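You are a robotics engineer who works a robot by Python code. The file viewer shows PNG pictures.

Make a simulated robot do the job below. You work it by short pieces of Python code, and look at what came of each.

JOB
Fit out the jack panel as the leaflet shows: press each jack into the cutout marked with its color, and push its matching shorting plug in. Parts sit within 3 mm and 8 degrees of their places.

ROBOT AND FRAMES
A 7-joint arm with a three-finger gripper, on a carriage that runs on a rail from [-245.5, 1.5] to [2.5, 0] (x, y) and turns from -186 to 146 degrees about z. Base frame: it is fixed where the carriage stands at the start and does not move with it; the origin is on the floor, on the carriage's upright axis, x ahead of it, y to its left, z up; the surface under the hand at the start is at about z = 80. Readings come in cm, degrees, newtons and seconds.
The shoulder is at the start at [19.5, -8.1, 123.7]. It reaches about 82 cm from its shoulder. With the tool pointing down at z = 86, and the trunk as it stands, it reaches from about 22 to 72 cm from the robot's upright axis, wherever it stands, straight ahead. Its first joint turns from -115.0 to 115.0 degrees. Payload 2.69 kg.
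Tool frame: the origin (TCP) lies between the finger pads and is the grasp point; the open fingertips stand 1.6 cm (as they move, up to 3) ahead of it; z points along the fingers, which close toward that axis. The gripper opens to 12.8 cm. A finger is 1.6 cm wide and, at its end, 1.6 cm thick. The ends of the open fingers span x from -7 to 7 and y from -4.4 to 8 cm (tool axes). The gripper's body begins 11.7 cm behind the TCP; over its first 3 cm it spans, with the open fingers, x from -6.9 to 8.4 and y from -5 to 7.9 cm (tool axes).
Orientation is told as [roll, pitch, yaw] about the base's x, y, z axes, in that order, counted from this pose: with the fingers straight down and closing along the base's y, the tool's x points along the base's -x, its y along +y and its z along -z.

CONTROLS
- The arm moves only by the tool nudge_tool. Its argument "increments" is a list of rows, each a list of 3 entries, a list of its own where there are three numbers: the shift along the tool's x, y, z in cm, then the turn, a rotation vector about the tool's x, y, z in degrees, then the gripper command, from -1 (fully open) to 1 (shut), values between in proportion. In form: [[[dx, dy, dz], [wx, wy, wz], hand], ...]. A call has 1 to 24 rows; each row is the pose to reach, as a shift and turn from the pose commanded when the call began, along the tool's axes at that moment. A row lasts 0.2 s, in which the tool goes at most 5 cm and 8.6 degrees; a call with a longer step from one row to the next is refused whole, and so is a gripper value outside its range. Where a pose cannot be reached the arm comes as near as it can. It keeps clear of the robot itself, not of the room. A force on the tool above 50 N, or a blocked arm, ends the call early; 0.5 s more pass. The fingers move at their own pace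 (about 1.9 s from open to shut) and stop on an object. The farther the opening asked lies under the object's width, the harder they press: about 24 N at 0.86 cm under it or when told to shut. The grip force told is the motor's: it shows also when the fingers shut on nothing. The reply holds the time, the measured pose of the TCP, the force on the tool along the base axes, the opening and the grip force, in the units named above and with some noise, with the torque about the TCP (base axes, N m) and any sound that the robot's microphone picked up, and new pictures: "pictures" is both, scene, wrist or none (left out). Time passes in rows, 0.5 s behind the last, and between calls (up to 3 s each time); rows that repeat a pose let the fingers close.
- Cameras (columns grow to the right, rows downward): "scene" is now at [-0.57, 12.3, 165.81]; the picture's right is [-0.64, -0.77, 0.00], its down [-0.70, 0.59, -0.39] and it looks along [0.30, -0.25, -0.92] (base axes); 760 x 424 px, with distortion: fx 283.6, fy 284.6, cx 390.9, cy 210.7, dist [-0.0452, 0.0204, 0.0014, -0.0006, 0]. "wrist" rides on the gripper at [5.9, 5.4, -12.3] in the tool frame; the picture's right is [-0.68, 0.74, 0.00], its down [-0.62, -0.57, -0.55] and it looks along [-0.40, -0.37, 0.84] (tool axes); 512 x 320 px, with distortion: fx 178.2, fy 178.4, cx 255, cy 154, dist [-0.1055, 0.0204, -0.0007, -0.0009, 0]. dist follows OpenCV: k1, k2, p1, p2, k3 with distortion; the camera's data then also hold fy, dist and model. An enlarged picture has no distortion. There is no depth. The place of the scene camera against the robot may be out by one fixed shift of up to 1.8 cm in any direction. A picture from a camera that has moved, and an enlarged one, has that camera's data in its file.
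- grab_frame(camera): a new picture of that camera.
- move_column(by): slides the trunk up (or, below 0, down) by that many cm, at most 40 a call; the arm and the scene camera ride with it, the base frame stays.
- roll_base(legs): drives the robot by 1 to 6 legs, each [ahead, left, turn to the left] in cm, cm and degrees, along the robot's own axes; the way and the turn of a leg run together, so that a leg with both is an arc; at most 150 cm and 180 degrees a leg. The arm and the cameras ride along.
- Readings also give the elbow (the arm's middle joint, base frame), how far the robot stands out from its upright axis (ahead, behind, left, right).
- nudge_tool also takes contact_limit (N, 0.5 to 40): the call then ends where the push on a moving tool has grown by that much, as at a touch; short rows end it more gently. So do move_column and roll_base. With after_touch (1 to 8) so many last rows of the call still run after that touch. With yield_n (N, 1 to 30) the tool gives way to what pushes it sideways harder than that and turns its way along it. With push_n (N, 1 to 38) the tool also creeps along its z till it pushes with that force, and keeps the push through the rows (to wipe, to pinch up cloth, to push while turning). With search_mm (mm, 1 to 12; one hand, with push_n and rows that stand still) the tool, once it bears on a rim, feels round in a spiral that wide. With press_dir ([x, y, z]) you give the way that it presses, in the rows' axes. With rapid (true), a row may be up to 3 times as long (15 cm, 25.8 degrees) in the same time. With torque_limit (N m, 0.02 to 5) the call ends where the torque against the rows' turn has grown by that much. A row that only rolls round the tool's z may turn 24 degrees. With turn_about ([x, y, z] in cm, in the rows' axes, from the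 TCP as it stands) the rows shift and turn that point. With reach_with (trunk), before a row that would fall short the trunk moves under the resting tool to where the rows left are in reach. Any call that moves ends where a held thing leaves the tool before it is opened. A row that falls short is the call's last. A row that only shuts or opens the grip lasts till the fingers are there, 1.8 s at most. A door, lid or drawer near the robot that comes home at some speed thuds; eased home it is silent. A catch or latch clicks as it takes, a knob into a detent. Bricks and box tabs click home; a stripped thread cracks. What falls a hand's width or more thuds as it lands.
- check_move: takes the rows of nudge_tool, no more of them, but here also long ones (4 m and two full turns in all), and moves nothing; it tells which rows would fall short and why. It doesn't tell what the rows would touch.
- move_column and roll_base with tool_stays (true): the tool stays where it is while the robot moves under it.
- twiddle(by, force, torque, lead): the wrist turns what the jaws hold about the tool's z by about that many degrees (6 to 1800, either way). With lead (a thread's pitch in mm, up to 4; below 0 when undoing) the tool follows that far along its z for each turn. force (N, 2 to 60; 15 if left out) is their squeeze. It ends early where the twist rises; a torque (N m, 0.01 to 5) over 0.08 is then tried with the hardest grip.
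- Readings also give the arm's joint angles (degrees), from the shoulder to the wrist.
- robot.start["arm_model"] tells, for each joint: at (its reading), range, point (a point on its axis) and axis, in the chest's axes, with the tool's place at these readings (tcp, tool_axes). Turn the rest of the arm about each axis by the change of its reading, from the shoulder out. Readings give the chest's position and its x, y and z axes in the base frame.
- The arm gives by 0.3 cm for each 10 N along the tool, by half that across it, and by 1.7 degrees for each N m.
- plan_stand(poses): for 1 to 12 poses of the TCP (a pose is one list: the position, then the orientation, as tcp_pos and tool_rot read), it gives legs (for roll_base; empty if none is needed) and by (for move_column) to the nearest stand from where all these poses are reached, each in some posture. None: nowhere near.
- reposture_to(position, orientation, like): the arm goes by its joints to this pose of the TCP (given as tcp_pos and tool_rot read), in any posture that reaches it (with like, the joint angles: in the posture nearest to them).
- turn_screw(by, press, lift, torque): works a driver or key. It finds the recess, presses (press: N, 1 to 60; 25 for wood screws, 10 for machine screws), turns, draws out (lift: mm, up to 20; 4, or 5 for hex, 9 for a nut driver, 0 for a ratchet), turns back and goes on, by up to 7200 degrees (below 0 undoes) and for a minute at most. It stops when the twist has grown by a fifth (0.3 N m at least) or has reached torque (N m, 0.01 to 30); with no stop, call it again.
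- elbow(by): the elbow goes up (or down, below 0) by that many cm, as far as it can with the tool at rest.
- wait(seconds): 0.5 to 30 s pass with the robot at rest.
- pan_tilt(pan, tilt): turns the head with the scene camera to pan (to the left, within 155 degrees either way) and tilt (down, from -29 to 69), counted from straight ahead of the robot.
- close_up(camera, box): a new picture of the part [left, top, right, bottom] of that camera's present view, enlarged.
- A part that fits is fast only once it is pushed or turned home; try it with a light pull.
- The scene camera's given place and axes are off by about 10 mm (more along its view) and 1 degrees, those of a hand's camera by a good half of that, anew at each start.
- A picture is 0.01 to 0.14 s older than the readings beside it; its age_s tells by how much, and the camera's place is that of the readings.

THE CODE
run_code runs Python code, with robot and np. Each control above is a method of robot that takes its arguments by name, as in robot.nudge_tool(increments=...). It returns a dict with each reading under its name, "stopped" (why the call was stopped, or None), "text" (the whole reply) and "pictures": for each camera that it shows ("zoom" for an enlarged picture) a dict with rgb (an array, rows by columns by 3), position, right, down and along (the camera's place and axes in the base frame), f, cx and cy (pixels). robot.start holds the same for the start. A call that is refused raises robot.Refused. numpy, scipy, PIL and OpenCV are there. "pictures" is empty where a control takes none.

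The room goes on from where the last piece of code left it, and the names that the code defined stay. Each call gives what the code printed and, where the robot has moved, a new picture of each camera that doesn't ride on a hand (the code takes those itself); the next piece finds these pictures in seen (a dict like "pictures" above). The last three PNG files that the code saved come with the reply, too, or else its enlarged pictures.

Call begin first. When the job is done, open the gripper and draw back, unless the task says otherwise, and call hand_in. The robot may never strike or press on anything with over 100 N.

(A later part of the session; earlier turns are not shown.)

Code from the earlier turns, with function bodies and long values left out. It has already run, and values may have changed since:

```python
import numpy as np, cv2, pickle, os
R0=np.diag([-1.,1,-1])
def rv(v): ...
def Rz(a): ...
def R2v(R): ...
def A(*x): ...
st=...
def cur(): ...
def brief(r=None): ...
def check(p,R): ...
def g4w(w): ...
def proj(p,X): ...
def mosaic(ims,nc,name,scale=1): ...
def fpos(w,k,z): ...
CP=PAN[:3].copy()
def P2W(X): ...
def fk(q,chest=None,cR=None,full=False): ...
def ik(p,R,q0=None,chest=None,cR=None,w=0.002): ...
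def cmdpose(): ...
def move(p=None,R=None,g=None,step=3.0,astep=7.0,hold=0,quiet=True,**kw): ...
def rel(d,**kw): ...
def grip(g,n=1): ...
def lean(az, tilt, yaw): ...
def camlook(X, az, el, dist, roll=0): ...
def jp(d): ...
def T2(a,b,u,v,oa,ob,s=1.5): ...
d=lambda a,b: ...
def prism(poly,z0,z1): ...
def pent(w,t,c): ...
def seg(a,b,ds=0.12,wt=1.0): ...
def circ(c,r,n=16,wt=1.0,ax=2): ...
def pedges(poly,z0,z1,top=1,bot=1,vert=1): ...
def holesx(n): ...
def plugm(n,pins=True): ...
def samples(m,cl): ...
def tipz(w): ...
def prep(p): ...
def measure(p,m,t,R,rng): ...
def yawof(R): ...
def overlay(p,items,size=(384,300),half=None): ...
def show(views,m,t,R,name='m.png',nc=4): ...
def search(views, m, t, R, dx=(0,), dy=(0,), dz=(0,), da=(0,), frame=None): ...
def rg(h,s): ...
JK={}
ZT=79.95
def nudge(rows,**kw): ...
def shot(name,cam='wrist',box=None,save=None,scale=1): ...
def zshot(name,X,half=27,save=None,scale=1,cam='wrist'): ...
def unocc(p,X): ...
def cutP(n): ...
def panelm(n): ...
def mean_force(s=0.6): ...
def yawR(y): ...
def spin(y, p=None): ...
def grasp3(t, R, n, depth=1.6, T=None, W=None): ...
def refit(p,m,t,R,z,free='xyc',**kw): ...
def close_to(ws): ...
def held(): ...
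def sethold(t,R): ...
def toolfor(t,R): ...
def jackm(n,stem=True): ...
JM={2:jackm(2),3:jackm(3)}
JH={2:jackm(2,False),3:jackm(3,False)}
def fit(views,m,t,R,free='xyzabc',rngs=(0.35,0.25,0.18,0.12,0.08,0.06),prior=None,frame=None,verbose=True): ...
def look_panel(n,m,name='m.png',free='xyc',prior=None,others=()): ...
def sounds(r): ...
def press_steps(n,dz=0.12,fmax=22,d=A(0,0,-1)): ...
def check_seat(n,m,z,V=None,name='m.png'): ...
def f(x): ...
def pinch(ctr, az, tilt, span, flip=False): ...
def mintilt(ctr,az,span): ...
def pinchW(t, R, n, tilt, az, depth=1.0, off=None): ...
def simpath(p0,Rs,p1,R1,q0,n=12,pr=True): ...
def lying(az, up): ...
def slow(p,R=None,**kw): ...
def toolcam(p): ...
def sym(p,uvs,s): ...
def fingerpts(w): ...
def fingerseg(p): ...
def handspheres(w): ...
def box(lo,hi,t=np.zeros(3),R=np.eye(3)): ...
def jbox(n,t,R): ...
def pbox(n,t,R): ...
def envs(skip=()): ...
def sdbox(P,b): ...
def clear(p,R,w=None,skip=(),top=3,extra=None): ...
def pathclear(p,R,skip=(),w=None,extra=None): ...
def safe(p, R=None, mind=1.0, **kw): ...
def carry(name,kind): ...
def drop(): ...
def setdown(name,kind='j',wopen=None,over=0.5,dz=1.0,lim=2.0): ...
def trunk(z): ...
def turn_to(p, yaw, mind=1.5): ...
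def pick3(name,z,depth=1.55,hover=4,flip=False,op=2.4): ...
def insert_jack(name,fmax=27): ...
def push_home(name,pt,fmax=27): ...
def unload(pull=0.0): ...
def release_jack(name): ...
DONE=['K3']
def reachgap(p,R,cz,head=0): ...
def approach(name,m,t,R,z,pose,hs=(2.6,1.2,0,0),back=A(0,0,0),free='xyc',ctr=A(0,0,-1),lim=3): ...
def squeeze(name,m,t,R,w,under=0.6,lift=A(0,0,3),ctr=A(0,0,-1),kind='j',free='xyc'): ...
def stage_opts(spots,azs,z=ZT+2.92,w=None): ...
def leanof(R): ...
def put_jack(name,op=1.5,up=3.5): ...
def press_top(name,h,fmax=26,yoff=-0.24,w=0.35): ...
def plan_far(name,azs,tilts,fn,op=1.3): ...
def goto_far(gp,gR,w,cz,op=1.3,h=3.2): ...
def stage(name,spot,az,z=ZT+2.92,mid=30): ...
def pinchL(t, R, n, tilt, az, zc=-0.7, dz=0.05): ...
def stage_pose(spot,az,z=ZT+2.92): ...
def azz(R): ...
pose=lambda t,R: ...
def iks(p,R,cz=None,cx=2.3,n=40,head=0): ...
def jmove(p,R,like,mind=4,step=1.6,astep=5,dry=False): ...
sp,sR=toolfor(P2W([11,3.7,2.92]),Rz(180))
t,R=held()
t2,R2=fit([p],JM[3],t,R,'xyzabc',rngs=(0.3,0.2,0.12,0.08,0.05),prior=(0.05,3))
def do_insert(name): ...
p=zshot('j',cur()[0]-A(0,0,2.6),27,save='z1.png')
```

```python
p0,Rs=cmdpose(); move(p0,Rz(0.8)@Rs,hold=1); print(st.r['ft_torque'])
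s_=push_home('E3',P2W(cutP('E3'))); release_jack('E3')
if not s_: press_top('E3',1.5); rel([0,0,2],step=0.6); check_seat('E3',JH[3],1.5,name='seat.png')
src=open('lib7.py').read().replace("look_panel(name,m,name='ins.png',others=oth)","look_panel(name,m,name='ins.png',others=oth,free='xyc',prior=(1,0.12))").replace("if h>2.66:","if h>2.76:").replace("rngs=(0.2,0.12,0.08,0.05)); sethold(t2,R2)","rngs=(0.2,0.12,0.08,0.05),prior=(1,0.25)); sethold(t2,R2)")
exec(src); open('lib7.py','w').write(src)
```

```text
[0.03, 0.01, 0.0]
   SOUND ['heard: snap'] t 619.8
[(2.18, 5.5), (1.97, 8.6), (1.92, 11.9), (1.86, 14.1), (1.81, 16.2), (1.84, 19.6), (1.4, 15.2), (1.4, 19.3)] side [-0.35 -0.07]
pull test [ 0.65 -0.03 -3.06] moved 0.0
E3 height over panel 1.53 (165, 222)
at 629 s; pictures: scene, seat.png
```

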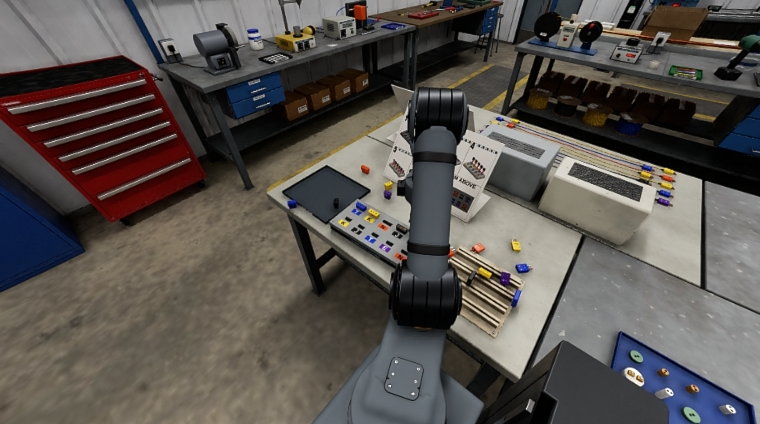

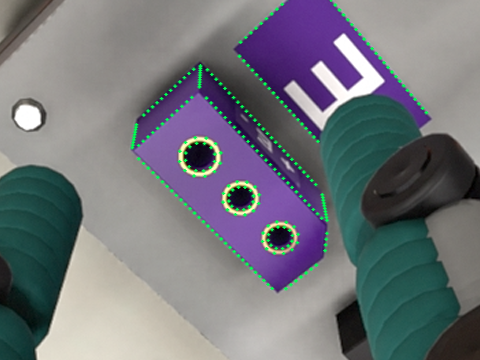

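```python
JK['N3']=(A(75.85,-63.95,82.9),Rz(0.6))
def pinchT(t,R,tilt,az,depth=0.9,back=0.2,T=1.68):
    u=A(np.cos(np.radians(az)),np.sin(np.radians(az)),0); return pinch(t-u*back-A(0,0,depth),az,tilt,T)
plan_far('N3',(-25,-30,-35,-40),range(50,80,2),lambda t,R,az,tilt:pinchT(t,R,tilt,az),op=3)
t,R=JK['N3']; gp,gR,w=pinchT(t,R,65,-33,back=0.6)
print(clear(gp,gR,6.0,skip=('jN3',),top=5)); q,e=ik(gp,gR,[40,0,70,30,0,30,60],chest=A(2.3,0,98)); print(q,e,fk(q,chest=A(2.3,0,98),full=True)[2])
```

```text
N3 -25 68 0.97 94.2 [(0.55, 'table', 'Btip'), (1.35, 'rimB', 'Bprox'), (1.47, 'jK2', 'palm')]
N3 -30 64 1.03 96.1 [(0.57, 'table', 'Btip'), (1.62, 'rimB', 'Bprox'), (2.34, 'leaflet', 'Ck1')]
N3 -35 62 1.15 97.0 [(0.58, 'table', 'Ctip'), (1.75, 'rimB', 'Bprox'), (2.53, 'leaflet', 'Ck1')]
N3 -40 60 0.95 97.9 [(0.59, 'table', 'Btip'), (1.87, 'rimB', 'Bmid'), (2.77, 'tray', 'Bk1')]
[(0.41, 'table', 'Btip'), (1.13, 'rimB', 'Bmid'), (1.91, 'leaflet', 'Ck1'), (2.09, 'tray', 'Bk1'), (2.5, 'jK2', 'Cprox')]
[24.613 29.939 91.737  2.    33.421 34.43  33.464] 0.0029497267669107963 [[  8.3     0.     88.   ]
 [ 22.57   -6.536  96.   ]
 [ 22.57   -6.536  98.   ]
 [ 39.154 -29.835  93.613]
 [ 43.605 -36.078  96.634]
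 [ 52.775 -48.962  95.598]
 [ 58.095 -52.418  92.64 ]]
at 629 s; pictures: none, as the robot has not moved
```

```python
def tippose(k,X,R,w): return np.array(X,float)-R@fpos(w,k,tipz(w))
gR=lean(-35,64,-125); wo=6.0
pose=lambda t,R:(tippose(2,A(*(t+R@A(-1.3,-2.85,0))[:2],ZT+1.2),gR,wo),gR,wo)
gp=pose(t,R)[0]; print(clear(gp,gR,wo,top=5),reachgap(gp,gR,97))
goto_far(gp,gR,wo,97,op=0,h=3.5)
t,R=approach('N3',JM[3],t,R,82.9,pose,hs=(3.2,2.2)); brief()
```

```text
[(0.4, 'table', 'Btip'), (0.41, 'jN3', 'Ctip'), (1.4, 'rimB', 'Bprox'), (2.51, 'tray', 'Bprox'), (2.63, 'leaflet', 'Cmid')] (np.float64(0.44737340482968335), np.float64(96.04991580779505))
every row is in reach
t 649.7 p [75.62, -63.5, 87.31] rot [64.0, -0.1, -125.1] F [-0.4, 0.3, 1.3] T [0.0, 0.0, 0.01] w 5.99 gf 0.1 q [48.7, -3.1, 74.2, 28.9, 31.1, 18.7, 45.8] STOP: None
   >> joints allow a turn about the tool's z of: [130.0, -230.0]
fit [ 75.806 -63.903  82.9  ] rot [ 0.  0. -0.] yaw 1.7 inl (189, 246)
fit [ 75.727 -63.887  82.9  ] rot [ 0.  0. -0.] yaw 1.5 inl (212, 277)
t 651.5 p [75.76, -63.47, 85.99] rot [64.0, -0.1, -125.1] F [0.7, -0.4, 0.2] T [0.0, -0.01, 0.01] w 5.99 gf 0.0 q [49.7, -4.4, 75.9, 28.3, 33.0, 17.4, 44.6] STOP: None
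   >> joints allow a turn about the tool's z of: [130.0, -230.0]
at 651 s; pictures: scene, m.png
```

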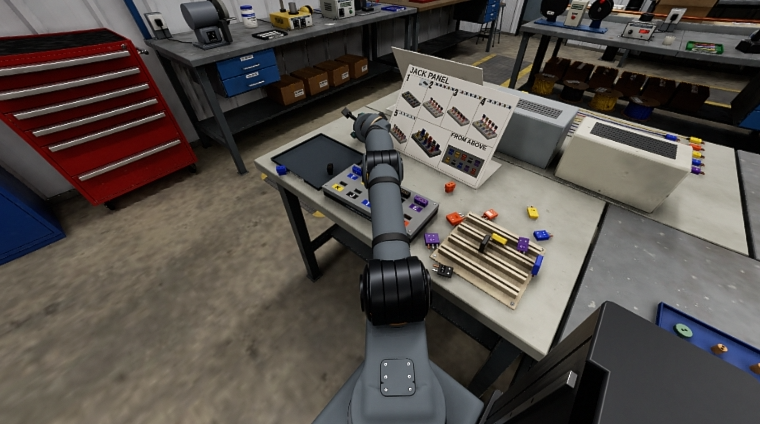

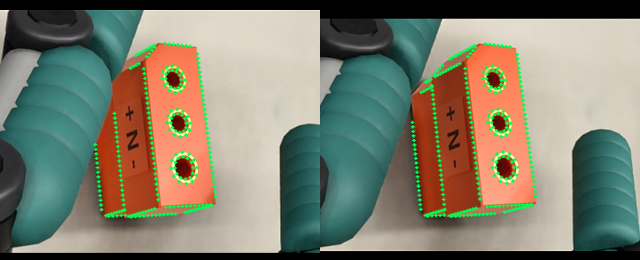

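```python
t,R=approach('N3',JM[3],t,R,82.9,pose,hs=(1.0,0),lim=2)
ims=[]; n_=A(np.cos(np.radians(65)),np.sin(np.radians(65)),0)
for i in range(5):
    rel(n_*0.4,step=0.1); p=zshot('h',t-A(0,0,1),27)
    t,R=search([p],JM[3],t,R,rg(0.32,0.08),rg(0.32,0.08),da=np.arange(-16,3,2)); t,R=fit([p],JM[3],t,R,'xyc',rngs=(0.12,0.08,0.05)); ims.append(overlay(p,[(JM[3],t,R)],size=(300,260),half=3.3))
    if st.fitq[0]<0.5*st.fitq[1] or yawof(R)<-29: break
mosaic(ims,len(ims),'m.png'); JK['N3']=(t,R)
```

```text
fit [ 75.784 -63.869  82.9  ] rot [ 0.  0. -0.] yaw 1.7 inl (224, 292)
fit [ 75.779 -63.842  82.9  ] rot [ 0.  0. -0.] yaw 1.7 inl (228, 292)
fit [ 75.735 -63.891  82.9  ] rot [ 0.  0. -0.] yaw 1.6 inl (218, 289)
fit [ 75.943 -63.684  82.9  ] rot [ 0.  0. -0.] yaw -2.0 inl (193, 287)
fit [ 76.14  -63.448  82.9  ] rot [ 0.  0. -0.] yaw -5.6 inl (217, 292)
fit [ 76.323 -63.254  82.9  ] rot [ 0.  0. -0.] yaw -10.5 inl (194, 290)
fit [ 76.535 -63.093  82.9  ] rot [ 0.  0. -0.] yaw -14.4 inl (185, 291)
at 659 s; pictures: scene, m.png
```

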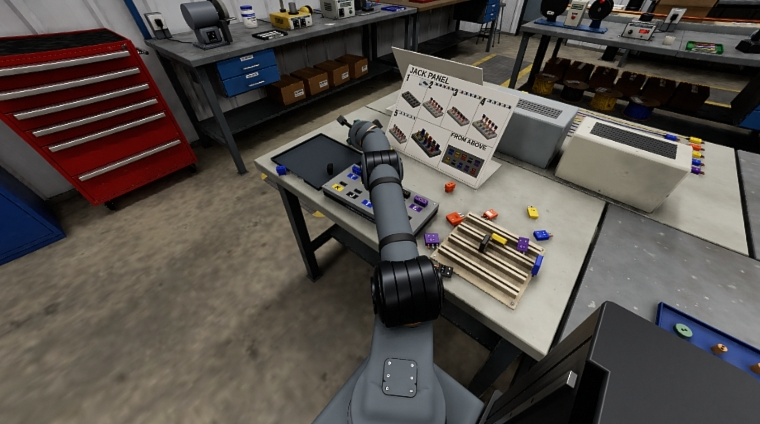

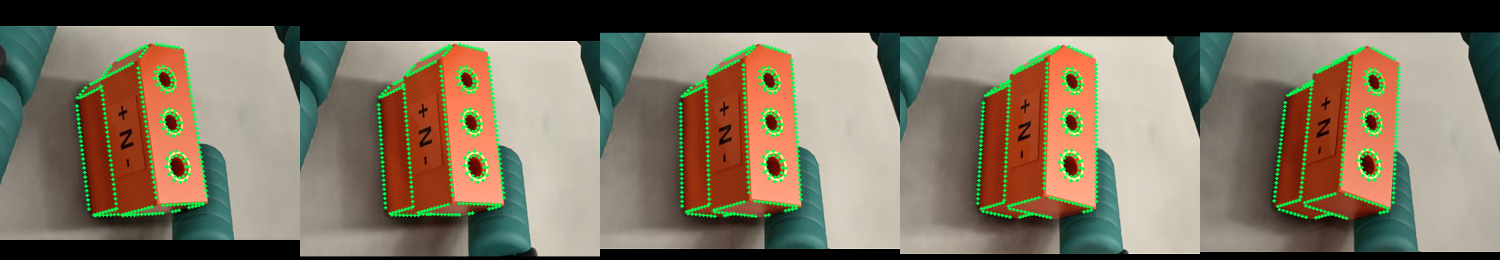

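```python
ims=[]; n_=A(np.cos(np.radians(100)),np.sin(np.radians(100)),0)
for i in range(6):
    c=clear(cmdpose()[0]+n_*0.4,cmdpose()[1],skip=('jN3','table'))
    if c[0][0]<0.3: print(c); break
    rel(n_*0.4,step=0.1,contact_limit=3); p=zshot('h',t-A(0,0,1),27)
    t,R=search([p],JM[3],t,R,rg(0.4,0.08),rg(0.4,0.08),da=np.arange(-14,3,2)); t,R=fit([p],JM[3],t,R,'xyc',rngs=(0.12,0.08,0.05)); ims.append(overlay(p,[(JM[3],t,R)],size=(250,220),half=3.3))
    if st.fitq[0]<0.5*st.fitq[1] or yawof(R)<-29 or st.r['stopped']: break
mosaic(ims,len(ims),'m.png'); JK['N3']=(t,R); print(c)
```

```text
[(0.13, 'rimB', 'Bk1'), (1.05, 'tray', 'Bk1'), (3.18, 'rimL', 'palm')]
Traceback (most recent call last):
  File "code81", line 9, in <module>
    mosaic(ims,len(ims),'m.png'); JK['N3']=(t,R); print(c)
    ~~~~~~^^^^^^^^^^^^^^^^^^^^^^
  File "code11", line 14, in mosaic
    while len(ims)%nc: ims.append(np.zeros_like(ims[0]))
          ~~~~~~~~^~~
ZeroDivisionError: integer modulo by zero
at 659 s; pictures: none, as the robot has not moved
```

```python
JK['N3']=(t,R); p0,Rs=cmdpose(); Ct=p0+Rs@fpos(5.99,2,tipz(5.99))+A(0,0,0.1)
wo=4.0; gp=tippose(2,Ct-A(0.57,0.82,0)*0.1,Rs,wo); print(clear(gp,Rs,wo,top=4))
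grip(g4w(5.2)); move(gp,step=0.2,g=g4w(wo),hold=2)
ims=[]
for i in range(7):
    c=clear(cmdpose()[0]+n_*0.4,cmdpose()[1],skip=('jN3','table'))
    if c[0][0]<0.3: print(c); break
    rel(n_*0.4,step=0.1,contact_limit=3); p=zshot('h',t-A(0,0,1),27)
    t,R=search([p],JM[3],t,R,rg(0.4,0.08),rg(0.4,0.08),da=np.arange(-14,3,2)); t,R=fit([p],JM[3],t,R,'xyc',rngs=(0.12,0.08,0.05)); ims.append(overlay(p,[(JM[3],t,R)],size=(220,200),half=3.3))
    if st.fitq[0]<0.5*st.fitq[1] or yawof(R)<-28 or st.r['stopped']: break
if ims: mosaic(ims,len(ims),'m.png')
JK['N3']=(t,R); print(c)
```

```text
[(-0.04, 'jN3', 'Ctip'), (0.5, 'table', 'Ctip'), (1.39, 'rimB', 'Bprox'), (2.47, 'tray', 'Bk1')]
fit [ 77.015 -62.77   82.9  ] rot [ 0.  0. -0.] yaw -23.9 inl (195, 261)
fit [ 77.    -62.846  82.9  ] rot [0. 0. 0.] yaw -23.9 inl (203, 279)
fit [ 76.987 -62.709  82.9  ] rot [ 0.  0. -0.] yaw -24.6 inl (191, 274)
fit [ 77.028 -62.671  82.9  ] rot [ 0.  0. -0.] yaw -30.0 inl (168, 261)
[(0.45, 'rimB', 'Bk1'), (1.31, 'tray', 'Bk1'), (2.88, 'rimL', 'palm')]
at 667 s; pictures: scene, m.png
```

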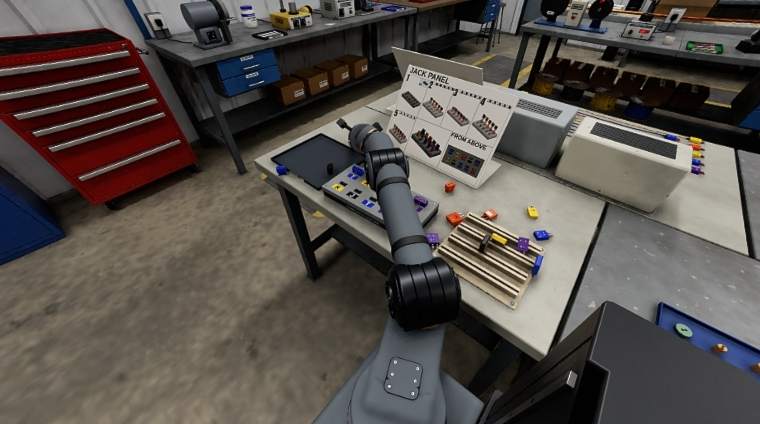

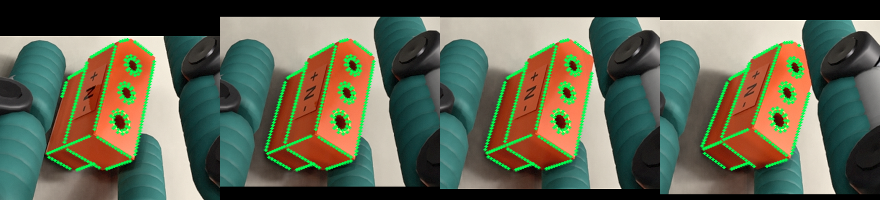

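```python
rel(-A(0.53,0.85,0)*0.6,step=0.2)
pose=lambda t,R: pinchT(t,R,64,-32,depth=0.9,back=0.1)
gp,gR,w=pose(t,R); print(reachgap(gp,gR,97),clear(gp,gR,4.0,top=4),pathclear(gp,gR,skip=('table',)),check(gp,gR))
t,R=approach('N3',JM[3],t,R,82.9,pose,hs=(0,0),lim=2)
if not st.r['stopped']: t2,R2=squeeze('N3',JM[3],t,R,w)
```

```text
(np.float64(1.3466208669054254), np.float64(96.06471822370256)) [(0.72, 'jN3', 'Ctip'), (0.82, 'table', 'Btip'), (1.54, 'rimB', 'Bmid'), (2.3, 'tray', 'Bk1')] (0.72, 'jN3', 'Ctip') every row is in reach
fit [ 77.093 -62.698  82.9  ] rot [ 0.  0. -0.] yaw -30.1 inl (192, 250)
fit [ 77.066 -62.593  82.9  ] rot [ 0.  0. -0.] yaw -30.0 inl (186, 244)
grip 2.11 expected 2.19 12.1 [-0.11, -0.04, -0.17]
fit [ 77.041 -62.755  82.9  ] rot [ 0.  0. -0.] yaw -31.7 inl (91, 140)
fit [ 77.045 -62.756  85.897] rot [ 0.495  0.27  -0.001] yaw -31.8 inl (101, 141)
turned in hand by [ 0.494  0.271 -0.178] shift [ 0.004 -0.001 -0.003] w 2.11 11.5
at 678 s; pictures: scene, m.png, g.png
```

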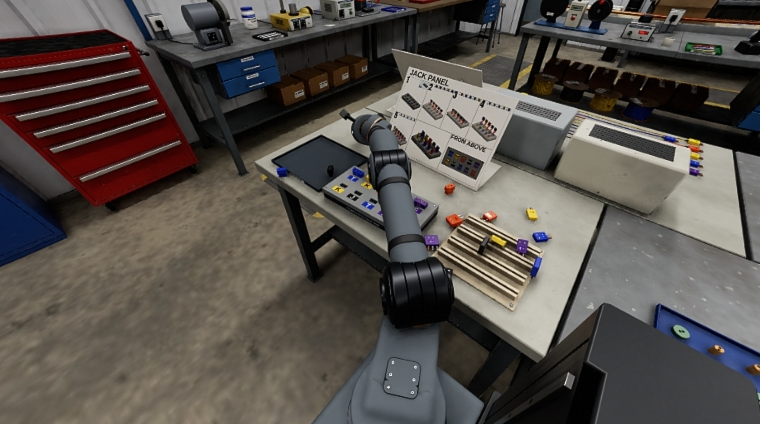

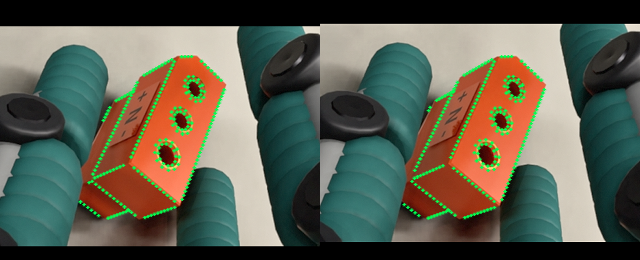

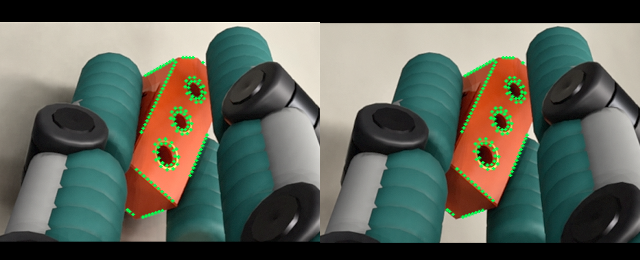

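```python
safe(cmdpose()[0]+A(-3,4,7),mind=0.3)
stage('N3',(46,-54.5),-5); put_jack('N3',op=1.8)
def regrip(name,z=82.88,y0=-90):
    safe(cmdpose()[0]+A(0,2,8)); trunk(113); t,R=JK[name]
    safe(A(t[0]-2,-50,99),yawR(y0),mind=3); turn_to(A(t[0],t[1]+1,93),yawof(R)); pick3(name,z,depth=1.4)
regrip('N3')
```

```text
[(2.02, 'panel', 'Bprox'), (2.34, 'jN2', 'Cprox'), (3.67, 'jE3', 'Bprox')]
t 692.4 p [44.46, -54.32, 84.56] rot [63.9, -0.2, -94.8] F [-0.1, -0.1, -0.7] T [-0.01, 0.0, -0.04] w 2.11 gf 11.5 q [84.6, -9.3, 56.2, 101.8, 78.9, 68.8, -84.7] STOP: None
   >> joints allow a turn about the tool's z of: [250.0, -90.0]
touch [ 46.026 -54.519  82.968] [0.0, 0.6, -0.3]
fit [ 45.906 -54.539  82.968] rot [0. 0. 0.] yaw -4.6 inl (204, 251)
fit [ 45.943 -54.547  82.88 ] rot [ 0.  0. -0.] yaw -4.7 inl (212, 266)
fit [ 45.98  -54.566  82.88 ] rot [0. 0. 0.] yaw -4.2 inl (196, 267)
fit [ 45.944 -54.552  82.88 ] rot [ 0.  0. -0.] yaw -4.5 inl (218, 270)
grip 2.71 expected 2.77 19.7 [0.37, -0.06, -0.03]
fit [ 45.929 -54.623  85.38 ] rot [ 0.  0. -0.] yaw -4.4 inl (119, 176)
in hand [0.01  0.475 1.563] [-0.     0.    -0.068]
at 720 s; pictures: scene, put.png, pick.png
```

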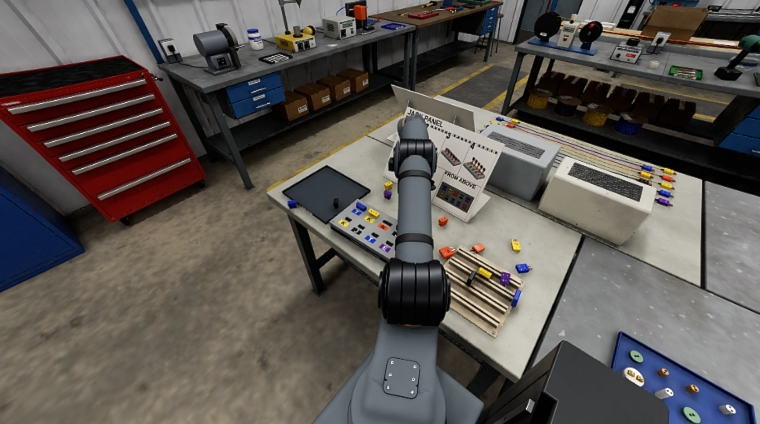

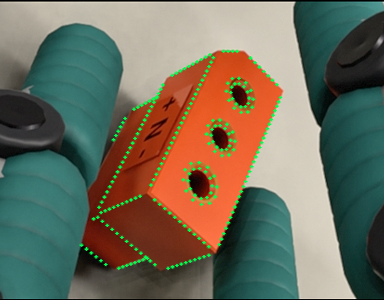

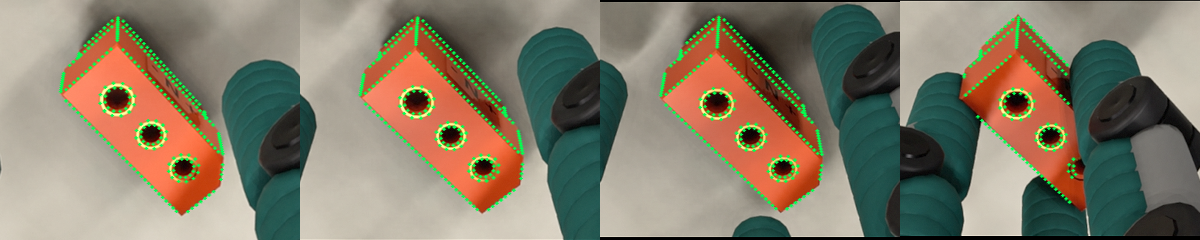

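```python
do_insert('N3'); print(DONE); os.remove('ins.png')
```

```text
fit [ 46.548 -43.894  87.787] rot [-0.029 -0.031 -0.   ] yaw 2.4 inl (118, 175)
fit [ 46.521 -43.873  84.031] rot [-0.096 -0.001  0.   ] yaw 2.7 inl (263, 320)
part in panel frame [ 0.026 -0.029  3.756] [ 0.066 -0.034 -0.231]  panel shift [-0.005 -0.014 -0.041]
fit [ 46.522 -43.862  87.201] rot [-0.096 -0.001  0.   ] yaw 2.7 inl (118, 175)
fit [ 46.483 -43.949  84.005] rot [-0.094 -0.008 -0.   ] yaw 2.4 inl (251, 293)
part in panel frame [0.043 0.081 3.196] [-0.002  0.008  0.257]  panel shift [-0.043 -0.091 -0.067]
first resistance at height 2.47
   SOUND ['heard: snap'] t 737.7
[(2.47, 2.1), (2.44, 6.2), (2.27, 4.5), (2.09, 6.4), (2.06, 8.3), (2.01, 11.3), (1.91, 14.2), (1.86, 17.4), (1.59, 17.2), (1.48, 15.6), (1.48, 20.7)] side [ 1.02 -0.76]
pull test [ 2.65 -2.71 -4.2 ] moved 0.0
N3 height over panel 1.50 (181, 222)
['K3', 'T3', 'J3', 'E3', 'N3']
at 747 s; pictures: scene, seat.png
```

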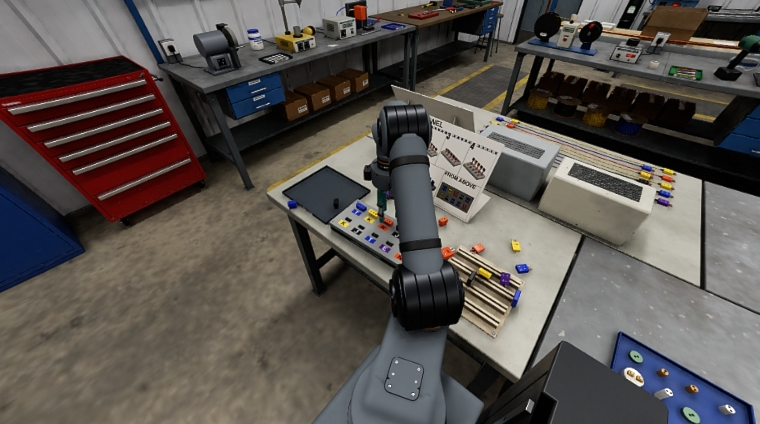

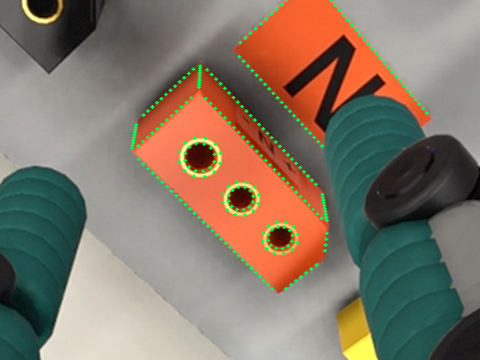

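```python
safe(cmdpose()[0]+A(0,0,4),mind=0.3); t,R=JK['N2']
turn_to(A(t[0],t[1]+1,93),yawof(R)); pick3('N2',82.88,depth=1.4); brief()
```

```text
fit [ 32.836 -58.862  82.88 ] rot [ 0.  0. -0.] yaw 68.3 inl (167, 208)
fit [ 32.893 -58.768  82.88 ] rot [ 0.  0. -0.] yaw 68.4 inl (171, 209)
fit [ 32.853 -58.805  82.88 ] rot [ 0.  0. -0.] yaw 68.1 inl (167, 210)
grip 2.23 expected 2.65 12.6 [0.08, 0.11, -0.11]
fit [ 32.838 -58.882  85.38 ] rot [ 0.  0. -0.] yaw 68.1 inl (24, 129)
in hand [0.077 0.471 1.56 ] [ 0.    -0.    -0.002]
t 764.2 p [33.45, -59.07, 86.92] rot [-0.2, -0.3, 68.1] F [-0.5, -0.5, -0.6] T [0.0, 0.03, -0.02] w 2.23 gf 12.7 q [78.4, -14.9, 61.7, 58.3, -19.1, 70.5, -151.2] STOP: None
   >> joints allow a turn about the tool's z of: [340.0, -20.0]
at 764 s; pictures: scene, pick.png
```

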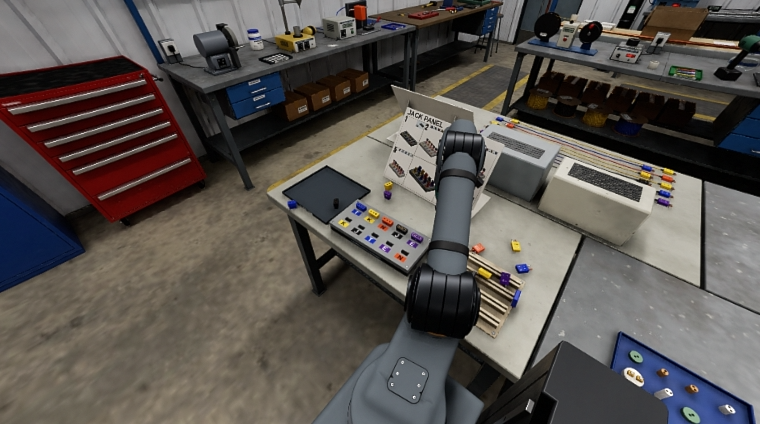

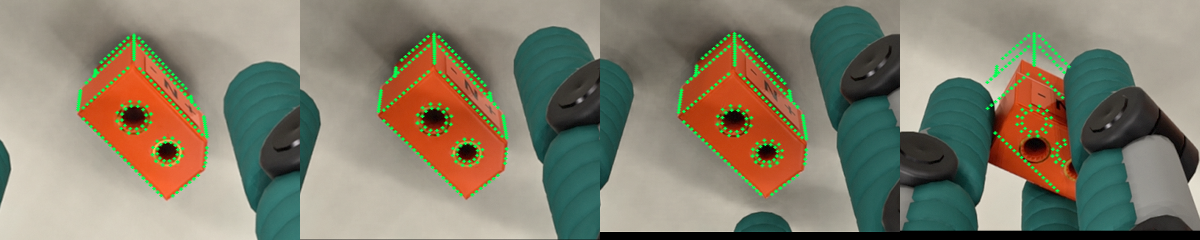

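```python
st.lock=True; t,R=held(); p=zshot('h',t-A(0,0,1),27,save='z1.png',scale=2)
def multifit(views,m,t,R,n=40,sp=0.3,sa=(12,12,20),seed=0,prior=(0.3,30),rngs=(0.3,0.2,0.12,0.07,0.05)):
    rs=np.random.RandomState(seed); best=[]
    for i in range(n):
        R1=rv(rs.randn(3)*np.array(sa)*(i>0))@R; t1=t+(R-R1)@m['ctr']+rs.randn(3)*sp*(i>0)
        t1,R1=search(views,m,t1,R1,rg(0.4,0.1),rg(0.4,0.1))
        t2,R2=fit(views,m,t1,R1,rngs=rngs,prior=prior,verbose=False); best.append((st.fitq[0]/max(st.fitq[1],80),st.fitq,t2,R2))
    best.sort(key=lambda b:-b[0])
    for b in best[:3]: print(round(b[0],2),b[1],b[2],R2v(b[3]@R.T))
    return best[0][2],best[0][3]
t2,R2=multifit([p],JM[2],t,R); show([p],JM[2],t2,R2)
```

```text
0.81 (86, 106) [ 33.383 -58.45   85.211] [ 9.606 -1.355 23.51 ]
0.78 (88, 113) [ 33.1   -58.572  85.669] [-0.637 -0.668 21.611]
0.75 (80, 106) [ 33.344 -58.464  85.28 ] [ 9.588 -1.561 23.474]
at 764 s; pictures: z1.png, m.png
```

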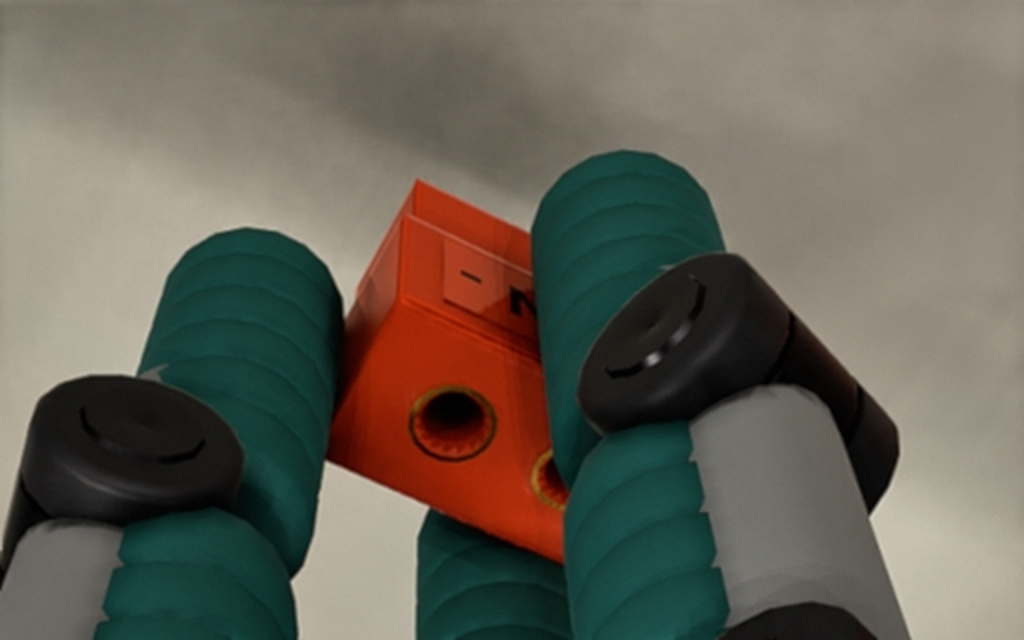

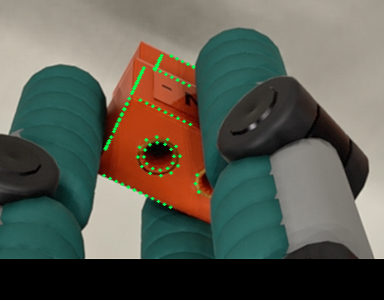

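```python
res=[]
for dz in (0,0.15,0.3):
    t1,R1=search([p],JM[2],t+A(0,0,dz),Rz(24)@R,rg(0.8,0.05),rg(0.8,0.05),da=rg(8,1)); t1,R1=fit([p],JM[2],t1,R1,'xyc',rngs=(0.12,0.08,0.05)); res.append((t1,R1))
    tp,tR=cmdpose(); print('  fingers in jack frame',[(R1.T@(tp+tR@fpos(2.23+0.1,k,2)-t1))[:2].round(2) for k in range(3)])
mosaic([overlay(p,[(JM[2],*r_)],half=2.2,size=(420,380)) for r_ in res],3,'m.png')
```

```text
fit [ 33.269 -58.534  85.38 ] rot [-0.  0. -0.] yaw 88.8 inl (91, 112)
  fingers in jack frame [array([0.24, 1.79]), array([-2.39, -0.36]), array([ 0.79, -1.57])]
fit [ 33.181 -58.56   85.53 ] rot [-0.  0. -0.] yaw 89.3 inl (89, 115)
  fingers in jack frame [array([0.28, 1.71]), array([-2.37, -0.43]), array([ 0.81, -1.66])]
fit [ 33.098 -58.585  85.68 ] rot [ 0.  0. -0.] yaw 89.6 inl (80, 113)
  fingers in jack frame [array([0.32, 1.62]), array([-2.34, -0.5 ]), array([ 0.82, -1.75])]
at 764 s; pictures: m.png
```

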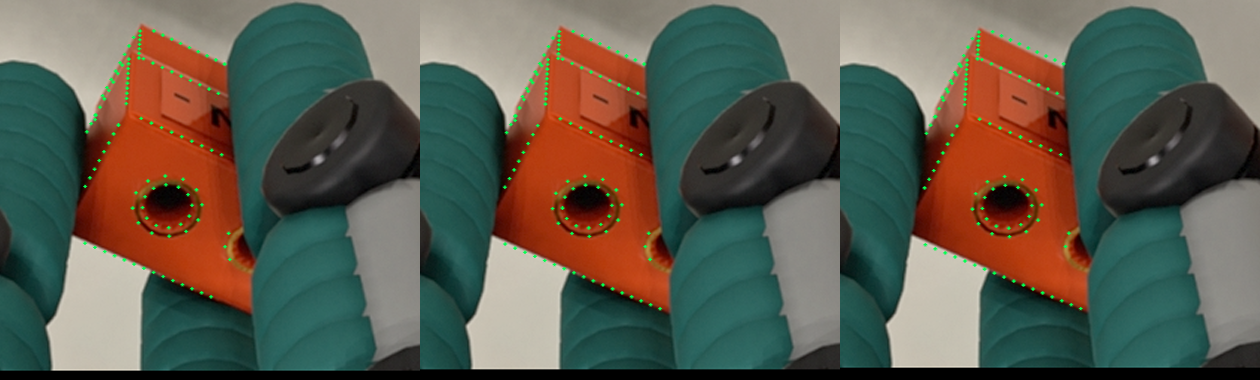

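```python
sethold(*res[1]); carry('N2','j'); st.lock=False
rel([0,0,-1.6],step=0.4); put_jack('N2',op=2.2)
def pick2(name,z,depth=1.4,hover=4,op=2.2):
    n=int(name[1]); m=JM[n]; t,R=JK[name]; t=A(t[0],t[1],z); R=Rz(yawof(R)); drop(); st.lock=False
    pose=lambda t,R: pinch(t-A(0,0,depth-0.8),yawof(R),0,1.68)
    gp,gR,w=pose(t,R); grip(g4w(w+op)); turn_to(A(gp[0],gp[1],max(gp[2]+7,93)),yawof(R)-90)
    safe(gp+A(0,0,hover),gR,mind=0.8); t,R=approach(name,m,t,R,z,pose,hs=(hover-0.5,1.8,0,0)); JK[name]=(t,R)
    if st.r['stopped']: raise RuntimeError('touch')
    gp,gR,w=pose(t,R); move(gp,gR,step=0.3)
    grip(g4w(w+0.6)); r=grip(g4w(w-1.1),2); print('grip',r['grip_width'],'expected',round(w,2),r['grip_force'],r.get('mean force'))
    sethold(t,R); rel([0,0,2.5],step=0.5); t,R=held(); p=zshot('h',t-A(0,0,1),27)
    t2,R2=fit([p],m,t,R,'xyc',rngs=(0.2,0.12,0.08,0.05),prior=(1,0.25)); sethold(t2,R2); show([p],m,t2,R2,'pick.png'); os.remove('m.png')
    print('in hand',st.hold[0],R2v(st.hold[1]@R0.T)); carry(name,'j'); st.lock=False
    if st.fitq[0]<0.45*st.fitq[1]: raise RuntimeError('poor in-hand fit')
safe(cmdpose()[0]+A(0,0,4),mind=0.3); pick2('N2',82.88)
```

```text
touch [ 33.201 -58.572  82.91 ] [0.1, -0.4, 0.6]
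fit [ 33.194 -58.568  82.91 ] rot [0. 0. 0.] yaw 88.3 inl (186, 221)
fit [ 33.195 -58.706  82.88 ] rot [ 0.  0. -0.] yaw 88.1 inl (172, 226)
fit [ 33.26  -58.665  82.88 ] rot [0. 0. 0.] yaw 89.0 inl (185, 229)
fit [ 33.262 -58.741  82.88 ] rot [0. 0. 0.] yaw 88.4 inl (193, 230)
fit [ 33.276 -58.734  82.88 ] rot [0. 0. 0.] yaw 88.5 inl (192, 230)
grip 2.03 expected 2.19 23.8 [-0.04, 0.02, -0.23]
fit [ 33.404 -58.667  85.38 ] rot [ 0. -0.  0.] yaw 88.5 inl (93, 115)
in hand [-0.126 -0.877  1.543] [  0.     -0.    -89.976]
at 792 s; pictures: scene, put.png, pick.png
```

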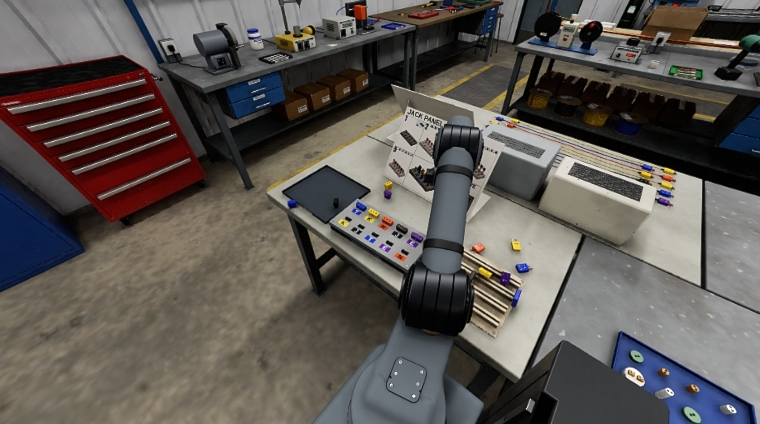

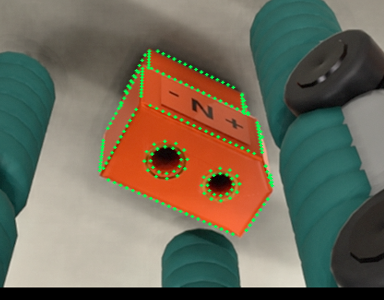

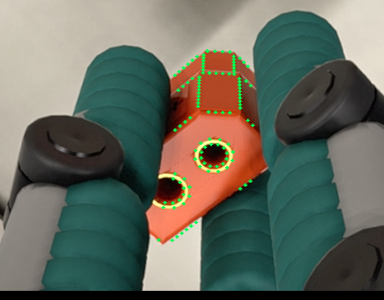

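```python
do_insert('N2'); print(DONE)
```

```text
fit [ 34.263 -37.591  87.81 ] rot [-0.032  0.059  0.   ] yaw 2.4 inl (80, 116)
fit [ 34.264 -37.61   83.985] rot [ 0.028  0.063 -0.   ] yaw 2.6 inl (192, 230)
part in panel frame [-0.004  0.021  3.824] [-0.06  -0.001 -0.169]  panel shift [ 0.021 -0.026 -0.087]
fit [ 34.258 -37.614  87.155] rot [ 0.028  0.063 -0.   ] yaw 2.6 inl (88, 116)
fit [ 34.248 -37.651  83.993] rot [ 0.018  0.05  -0.   ] yaw 2.5 inl (194, 224)
part in panel frame [0.008 0.038 3.163] [0.011 0.012 0.086]  panel shift [ 0.006 -0.067 -0.079]
first resistance at height 2.48
   SOUND ['heard: snap'] t 824.9
[(2.44, 4.1), (2.3, 6.1), (2.05, 4.2), (1.97, 6.8), (2.0, 10.0), (1.78, 13.7), (1.9, 17.1), (1.49, 15.6), (1.47, 14.9), (1.42, 20.4)] side [0.06 0.58]
pull test [-0.43 -0.7  -3.37] moved 0.0
N2 height over panel 1.51 (129, 180)
['K3', 'T3', 'J3', 'E3', 'N3', 'N2']
at 834 s; pictures: scene, ins.png, seat.png
```

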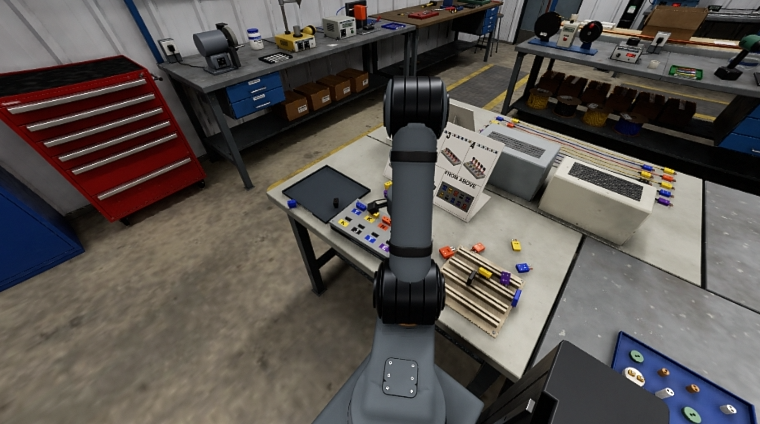

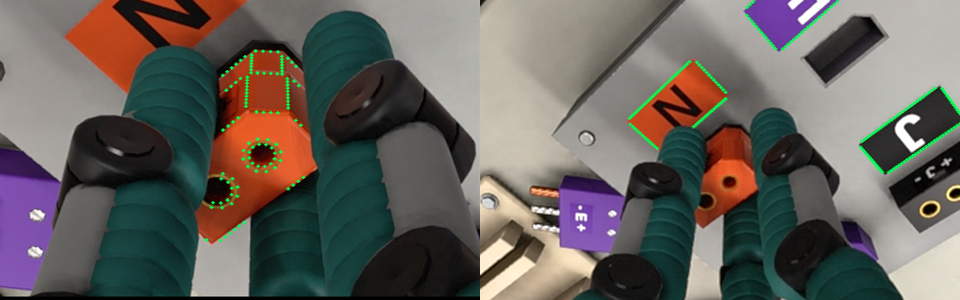

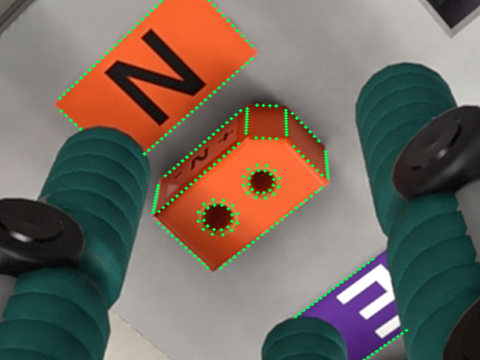

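```python
safe(cmdpose()[0]+A(0,0,5),mind=0.3); grip(g4w(9))
safe(A(54,-52,95),lean(-45,20,-135))
p=zshot('h',A(59,-59.6,82),30); ims=[]
for n in ('E2','K2'):
    t,R=JK[n]; t=A(t[0],t[1],82.88)
    t,R=search([p],JM[2],t,R,rg(1.0,0.1),rg(1.0,0.1),da=np.arange(0,360,6)); t,R=fit([p],JM[2],t,R,'xyc',rngs=(0.15,0.1,0.06)); JK[n]=(t,R); ims.append(overlay(p,[(JM[2],t,R)]))
mosaic(ims,2,'m.png')
```

```text
fit [ 57.628 -57.21   82.88 ] rot [0. 0. 0.] yaw 3.2 inl (153, 213)
fit [ 60.717 -61.74   82.88 ] rot [ 0.  0. -0.] yaw 74.1 inl (176, 223)
at 843 s; pictures: scene, m.png
```

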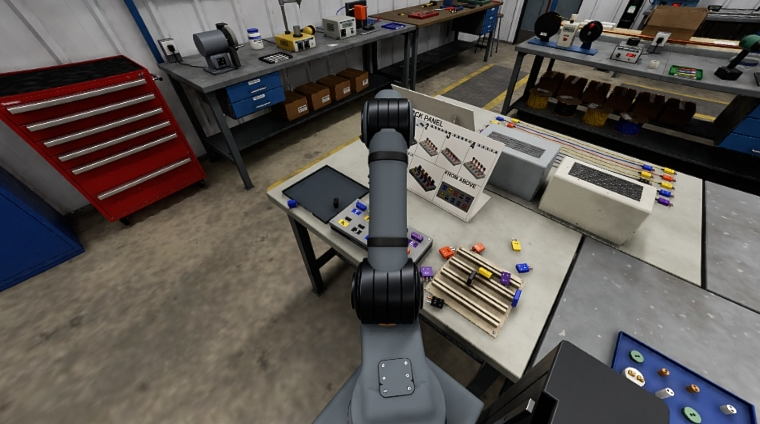

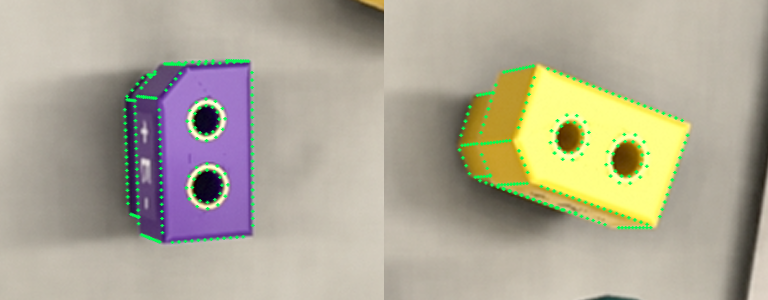

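```python
JK['T2']=(A(82.2,-30.0,82.88),Rz(-127.5))
T_=lambda t,R,az,tilt:pinchT(t,R,tilt,az,depth=0.85,back=0)
W_=lambda t,R,az,tilt:pinchW(t,R,2,tilt,az,depth=0.85)
plan_far('E2',(3,-4),range(10,70,2),T_,op=2); plan_far('E2',(-87,-82),range(10,70,2),W_)
plan_far('K2',(-16,-21),range(10,70,2),W_); plan_far('K2',(-106,-98),range(10,70,2),T_,op=2)
plan_far('J2',(-48.5,),range(4,70,2),T_,op=2); plan_far('T2',(-37.5,),range(10,70,2),W_)
```

```text
E2 3 32 0.88 108.1 [(0.96, 'table', 'Btip'), (2.13, 'jK2', 'Ctip'), (4.19, 'rimL', 'Atip')]
E2 -4 26 0.79 109.5 [(1.01, 'table', 'Btip'), (2.07, 'jK2', 'Atip'), (3.97, 'rimL', 'Atip')]
E2 -87 24 0.75 110.1 [(1.16, 'table', 'Btip'), (1.33, 'jK2', 'Atip'), (4.01, 'rimL', 'Btip')]
E2 -82 24 1.35 110.1 [(1.01, 'jK2', 'Atip'), (1.16, 'table', 'Btip'), (3.96, 'rimL', 'Btip')]
K2 -16 38 0.77 106.6 [(0.22, 'jE2', 'Bk1'), (1.09, 'table', 'Btip'), (1.55, 'leaflet', 'Ctip')]
K2 -21 36 1.0 107.2 [(0.52, 'jE2', 'Bk1'), (1.1, 'table', 'Btip'), (1.61, 'leaflet', 'Ctip')]
K2 -98 56 0.94 99.7 [(-0.64, 'jE2', 'Ck1'), (0.83, 'table', 'Btip'), (2.21, 'rimB', 'Bmid')]
J2 -48.5 14 1.01 111.9 [(0.79, 'rimL', 'Ctip'), (1.09, 'tray', 'Btip'), (1.5, 'table', 'Btip')]
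T2 -37.5 28 0.85 109.3 [(-0.41, 'rimF', 'Ctip'), (0.73, 'tray', 'Ctip'), (1.14, 'table', 'Ctip')]
at 843 s; pictures: none, as the robot has not moved
```

```python
t,R=JK['E2']; pose=lambda t,R: pinchT(t,R,35,yawof(R)-1,depth=0.85,back=0)
gp,gR,w=pose(t,R); drop(); grip(g4w(w+2.2)); safe(A(54,-52,99),lean(-20,30,-110)); trunk(108); print(check(gp,gR))
safe(gp+A(0,0,7),gR); safe(gp+A(0,0,3.2),gR,mind=0.5)
t,R=approach('E2',JM[2],t,R,82.88,pose,hs=(3,1.6,0,0))
if not st.r['stopped']:
    t2,R2=squeeze('E2',JM[2],t,R,w); os.remove('m.png')
    sp,sR=stage_pose((42,-54.5),-10); safe(sp+A(0,0,4),sR); safe(sp+A(0,0,1),sR,mind=0.4); put_jack('E2',op=2.0)
    safe(cmdpose()[0]+A(0,0,5)); trunk(113); safe(A(42,-53,95),yawR(-100)); pick2('E2',82.88)
```

```text
every row is in reach
fit [ 57.615 -57.29   82.88 ] rot [0. 0. 0.] yaw 3.6 inl (117, 150)
fit [ 57.703 -57.253  82.88 ] rot [0. 0. 0.] yaw 3.7 inl (139, 175)
fit [ 57.682 -57.28   82.88 ] rot [0. 0. 0.] yaw 4.2 inl (170, 214)
fit [ 57.645 -57.26   82.88 ] rot [0. 0. 0.] yaw 3.8 inl (165, 211)
grip 2.08 expected 2.19 11.9 [-0.05, -0.06, -0.14]
fit [ 57.689 -57.322  82.88 ] rot [0. 0. 0.] yaw 1.4 inl (89, 112)
fit [ 57.692 -57.325  85.88 ] rot [ 0.541 -0.378  0.002] yaw 1.8 inl (96, 112)
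turned in hand by [ 0.54  -0.38   0.408] shift [ 0.003 -0.003 -0.   ] w 2.08 11.7
touch [ 41.982 -54.489  82.982] [-0.6, -0.8, 0.8]
fit [ 41.971 -54.445  82.982] rot [0. 0. 0.] yaw -10.2 inl (148, 202)
fit [ 41.962 -54.466  82.88 ] rot [0. 0. 0.] yaw -9.7 inl (177, 226)
fit [ 41.929 -54.433  82.88 ] rot [ 0.  0. -0.] yaw -9.7 inl (182, 229)
fit [ 41.888 -54.463  82.88 ] rot [0. 0. 0.] yaw -9.0 inl (192, 230)
fit [ 41.852 -54.507  82.88 ] rot [ 0.  0. -0.] yaw -8.8 inl (189, 230)
grip 2.02 expected 2.19 22.5 [0.0, 0.05, -0.13]
fit [ 41.955 -54.666  85.38 ] rot [-0.  0.  0.] yaw -8.8 inl (84, 115)
in hand [-0.141 -0.82   1.543] [  0.     -0.    -89.989]
at 897 s; pictures: scene, g.png, put.png, pick.png
```

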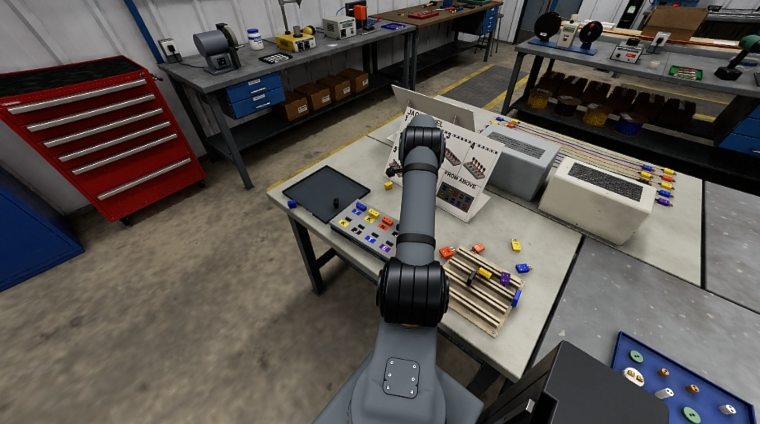

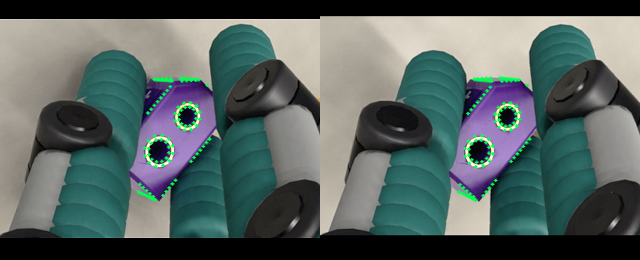

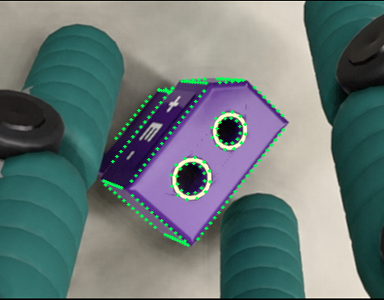

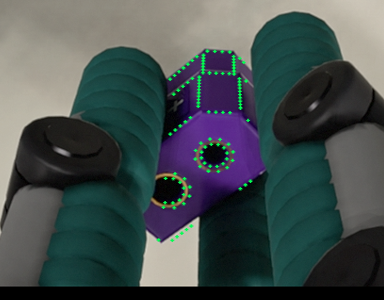

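```python
do_insert('E2'); os.remove('ins.png')
_pinch=pinch
def pinch(ctr,az,tilt,span,flip=False):
    p,R,w=_pinch(ctr,az,tilt,span,flip); return p+R@A(0.08,0,0),R,w
safe(cmdpose()[0]+A(0,0,5),mind=0.3); grip(g4w(9))
safe(A(68,-32,96),lean(-25,30,-115)); trunk(109)
safe(A(79,-27,90),lean(-25,33,-115)); pa=zshot('ta',A(81,-31,81.5),27)
safe(A(79,-24,88),lean(-40,33,-70)); pb=zshot('tb',A(81,-31,81.5),27)
t,R=JK['T2']; t,R=fit([pa,pb],JM[2],t,R,'xyc'); JK['T2']=(t,R)
def drawline(p,im,a,b,col=(255,0,0),s=2):
    u=proj(p,[a,b])*s+0.5; cv2.line(im,tuple(int(x) for x in u[0]),tuple(int(x) for x in u[1]),col,1,cv2.LINE_AA)
ims=[]
for p in (pa,pb):
    im=cv2.resize((255*(p['rgb']/255.)**0.6).astype('u1'),None,fx=1.5,fy=1.5,interpolation=cv2.INTER_CUBIC)
    for y,z,c in ((-32.1,81.0,(255,0,0)),(-32.1,ZT,(0,255,0))): drawline(p,im,A(77,y,z),A(80,y,z),c,1.5)
    ims.append(im)
mosaic(ims,2,'m.png')
```

```text
fit [ 40.251 -37.364  87.793] rot [ 0.033 -0.059  0.   ] yaw 2.5 inl (76, 115)
fit [ 40.211 -37.282  83.983] rot [ 0.028  0.143 -0.   ] yaw 2.6 inl (294, 337)
part in panel frame [ 0.026 -0.082  3.809] [-0.004 -0.202 -0.108]  panel shift [-0.026  0.042 -0.089]
fit [ 40.221 -37.274  87.153] rot [ 0.028  0.143 -0.   ] yaw 2.6 inl (80, 116)
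fit [ 40.239 -37.388  83.994] rot [-0.012 -0.101 -0.   ] yaw 2.3 inl (309, 324)
part in panel frame [-0.008  0.113  3.16 ] [0.051 0.242 0.226]  panel shift [ 0.001 -0.063 -0.078]
first resistance at height 2.71
   SOUND ['heard: snap'] t 927.9
[(2.67, 3.8), (2.51, 6.3), (2.37, 8.1), (2.23, 7.4), (2.18, 9.1), (2.09, 11.7), (2.05, 14.9), (1.92, 18.6), (1.87, 21.1), (1.61, 17.4), (1.6, 20.1)] side [-0.11  0.03]
pull test [-1.48 -2.51 -4.98] moved 0.0
E2 height over panel 1.52 (105, 180)
fit [ 82.195 -30.02   82.88 ] rot [ 0.  0. -0.] yaw -126.4 inl (239, 443)
at 953 s; pictures: scene, seat.png, m.png
```

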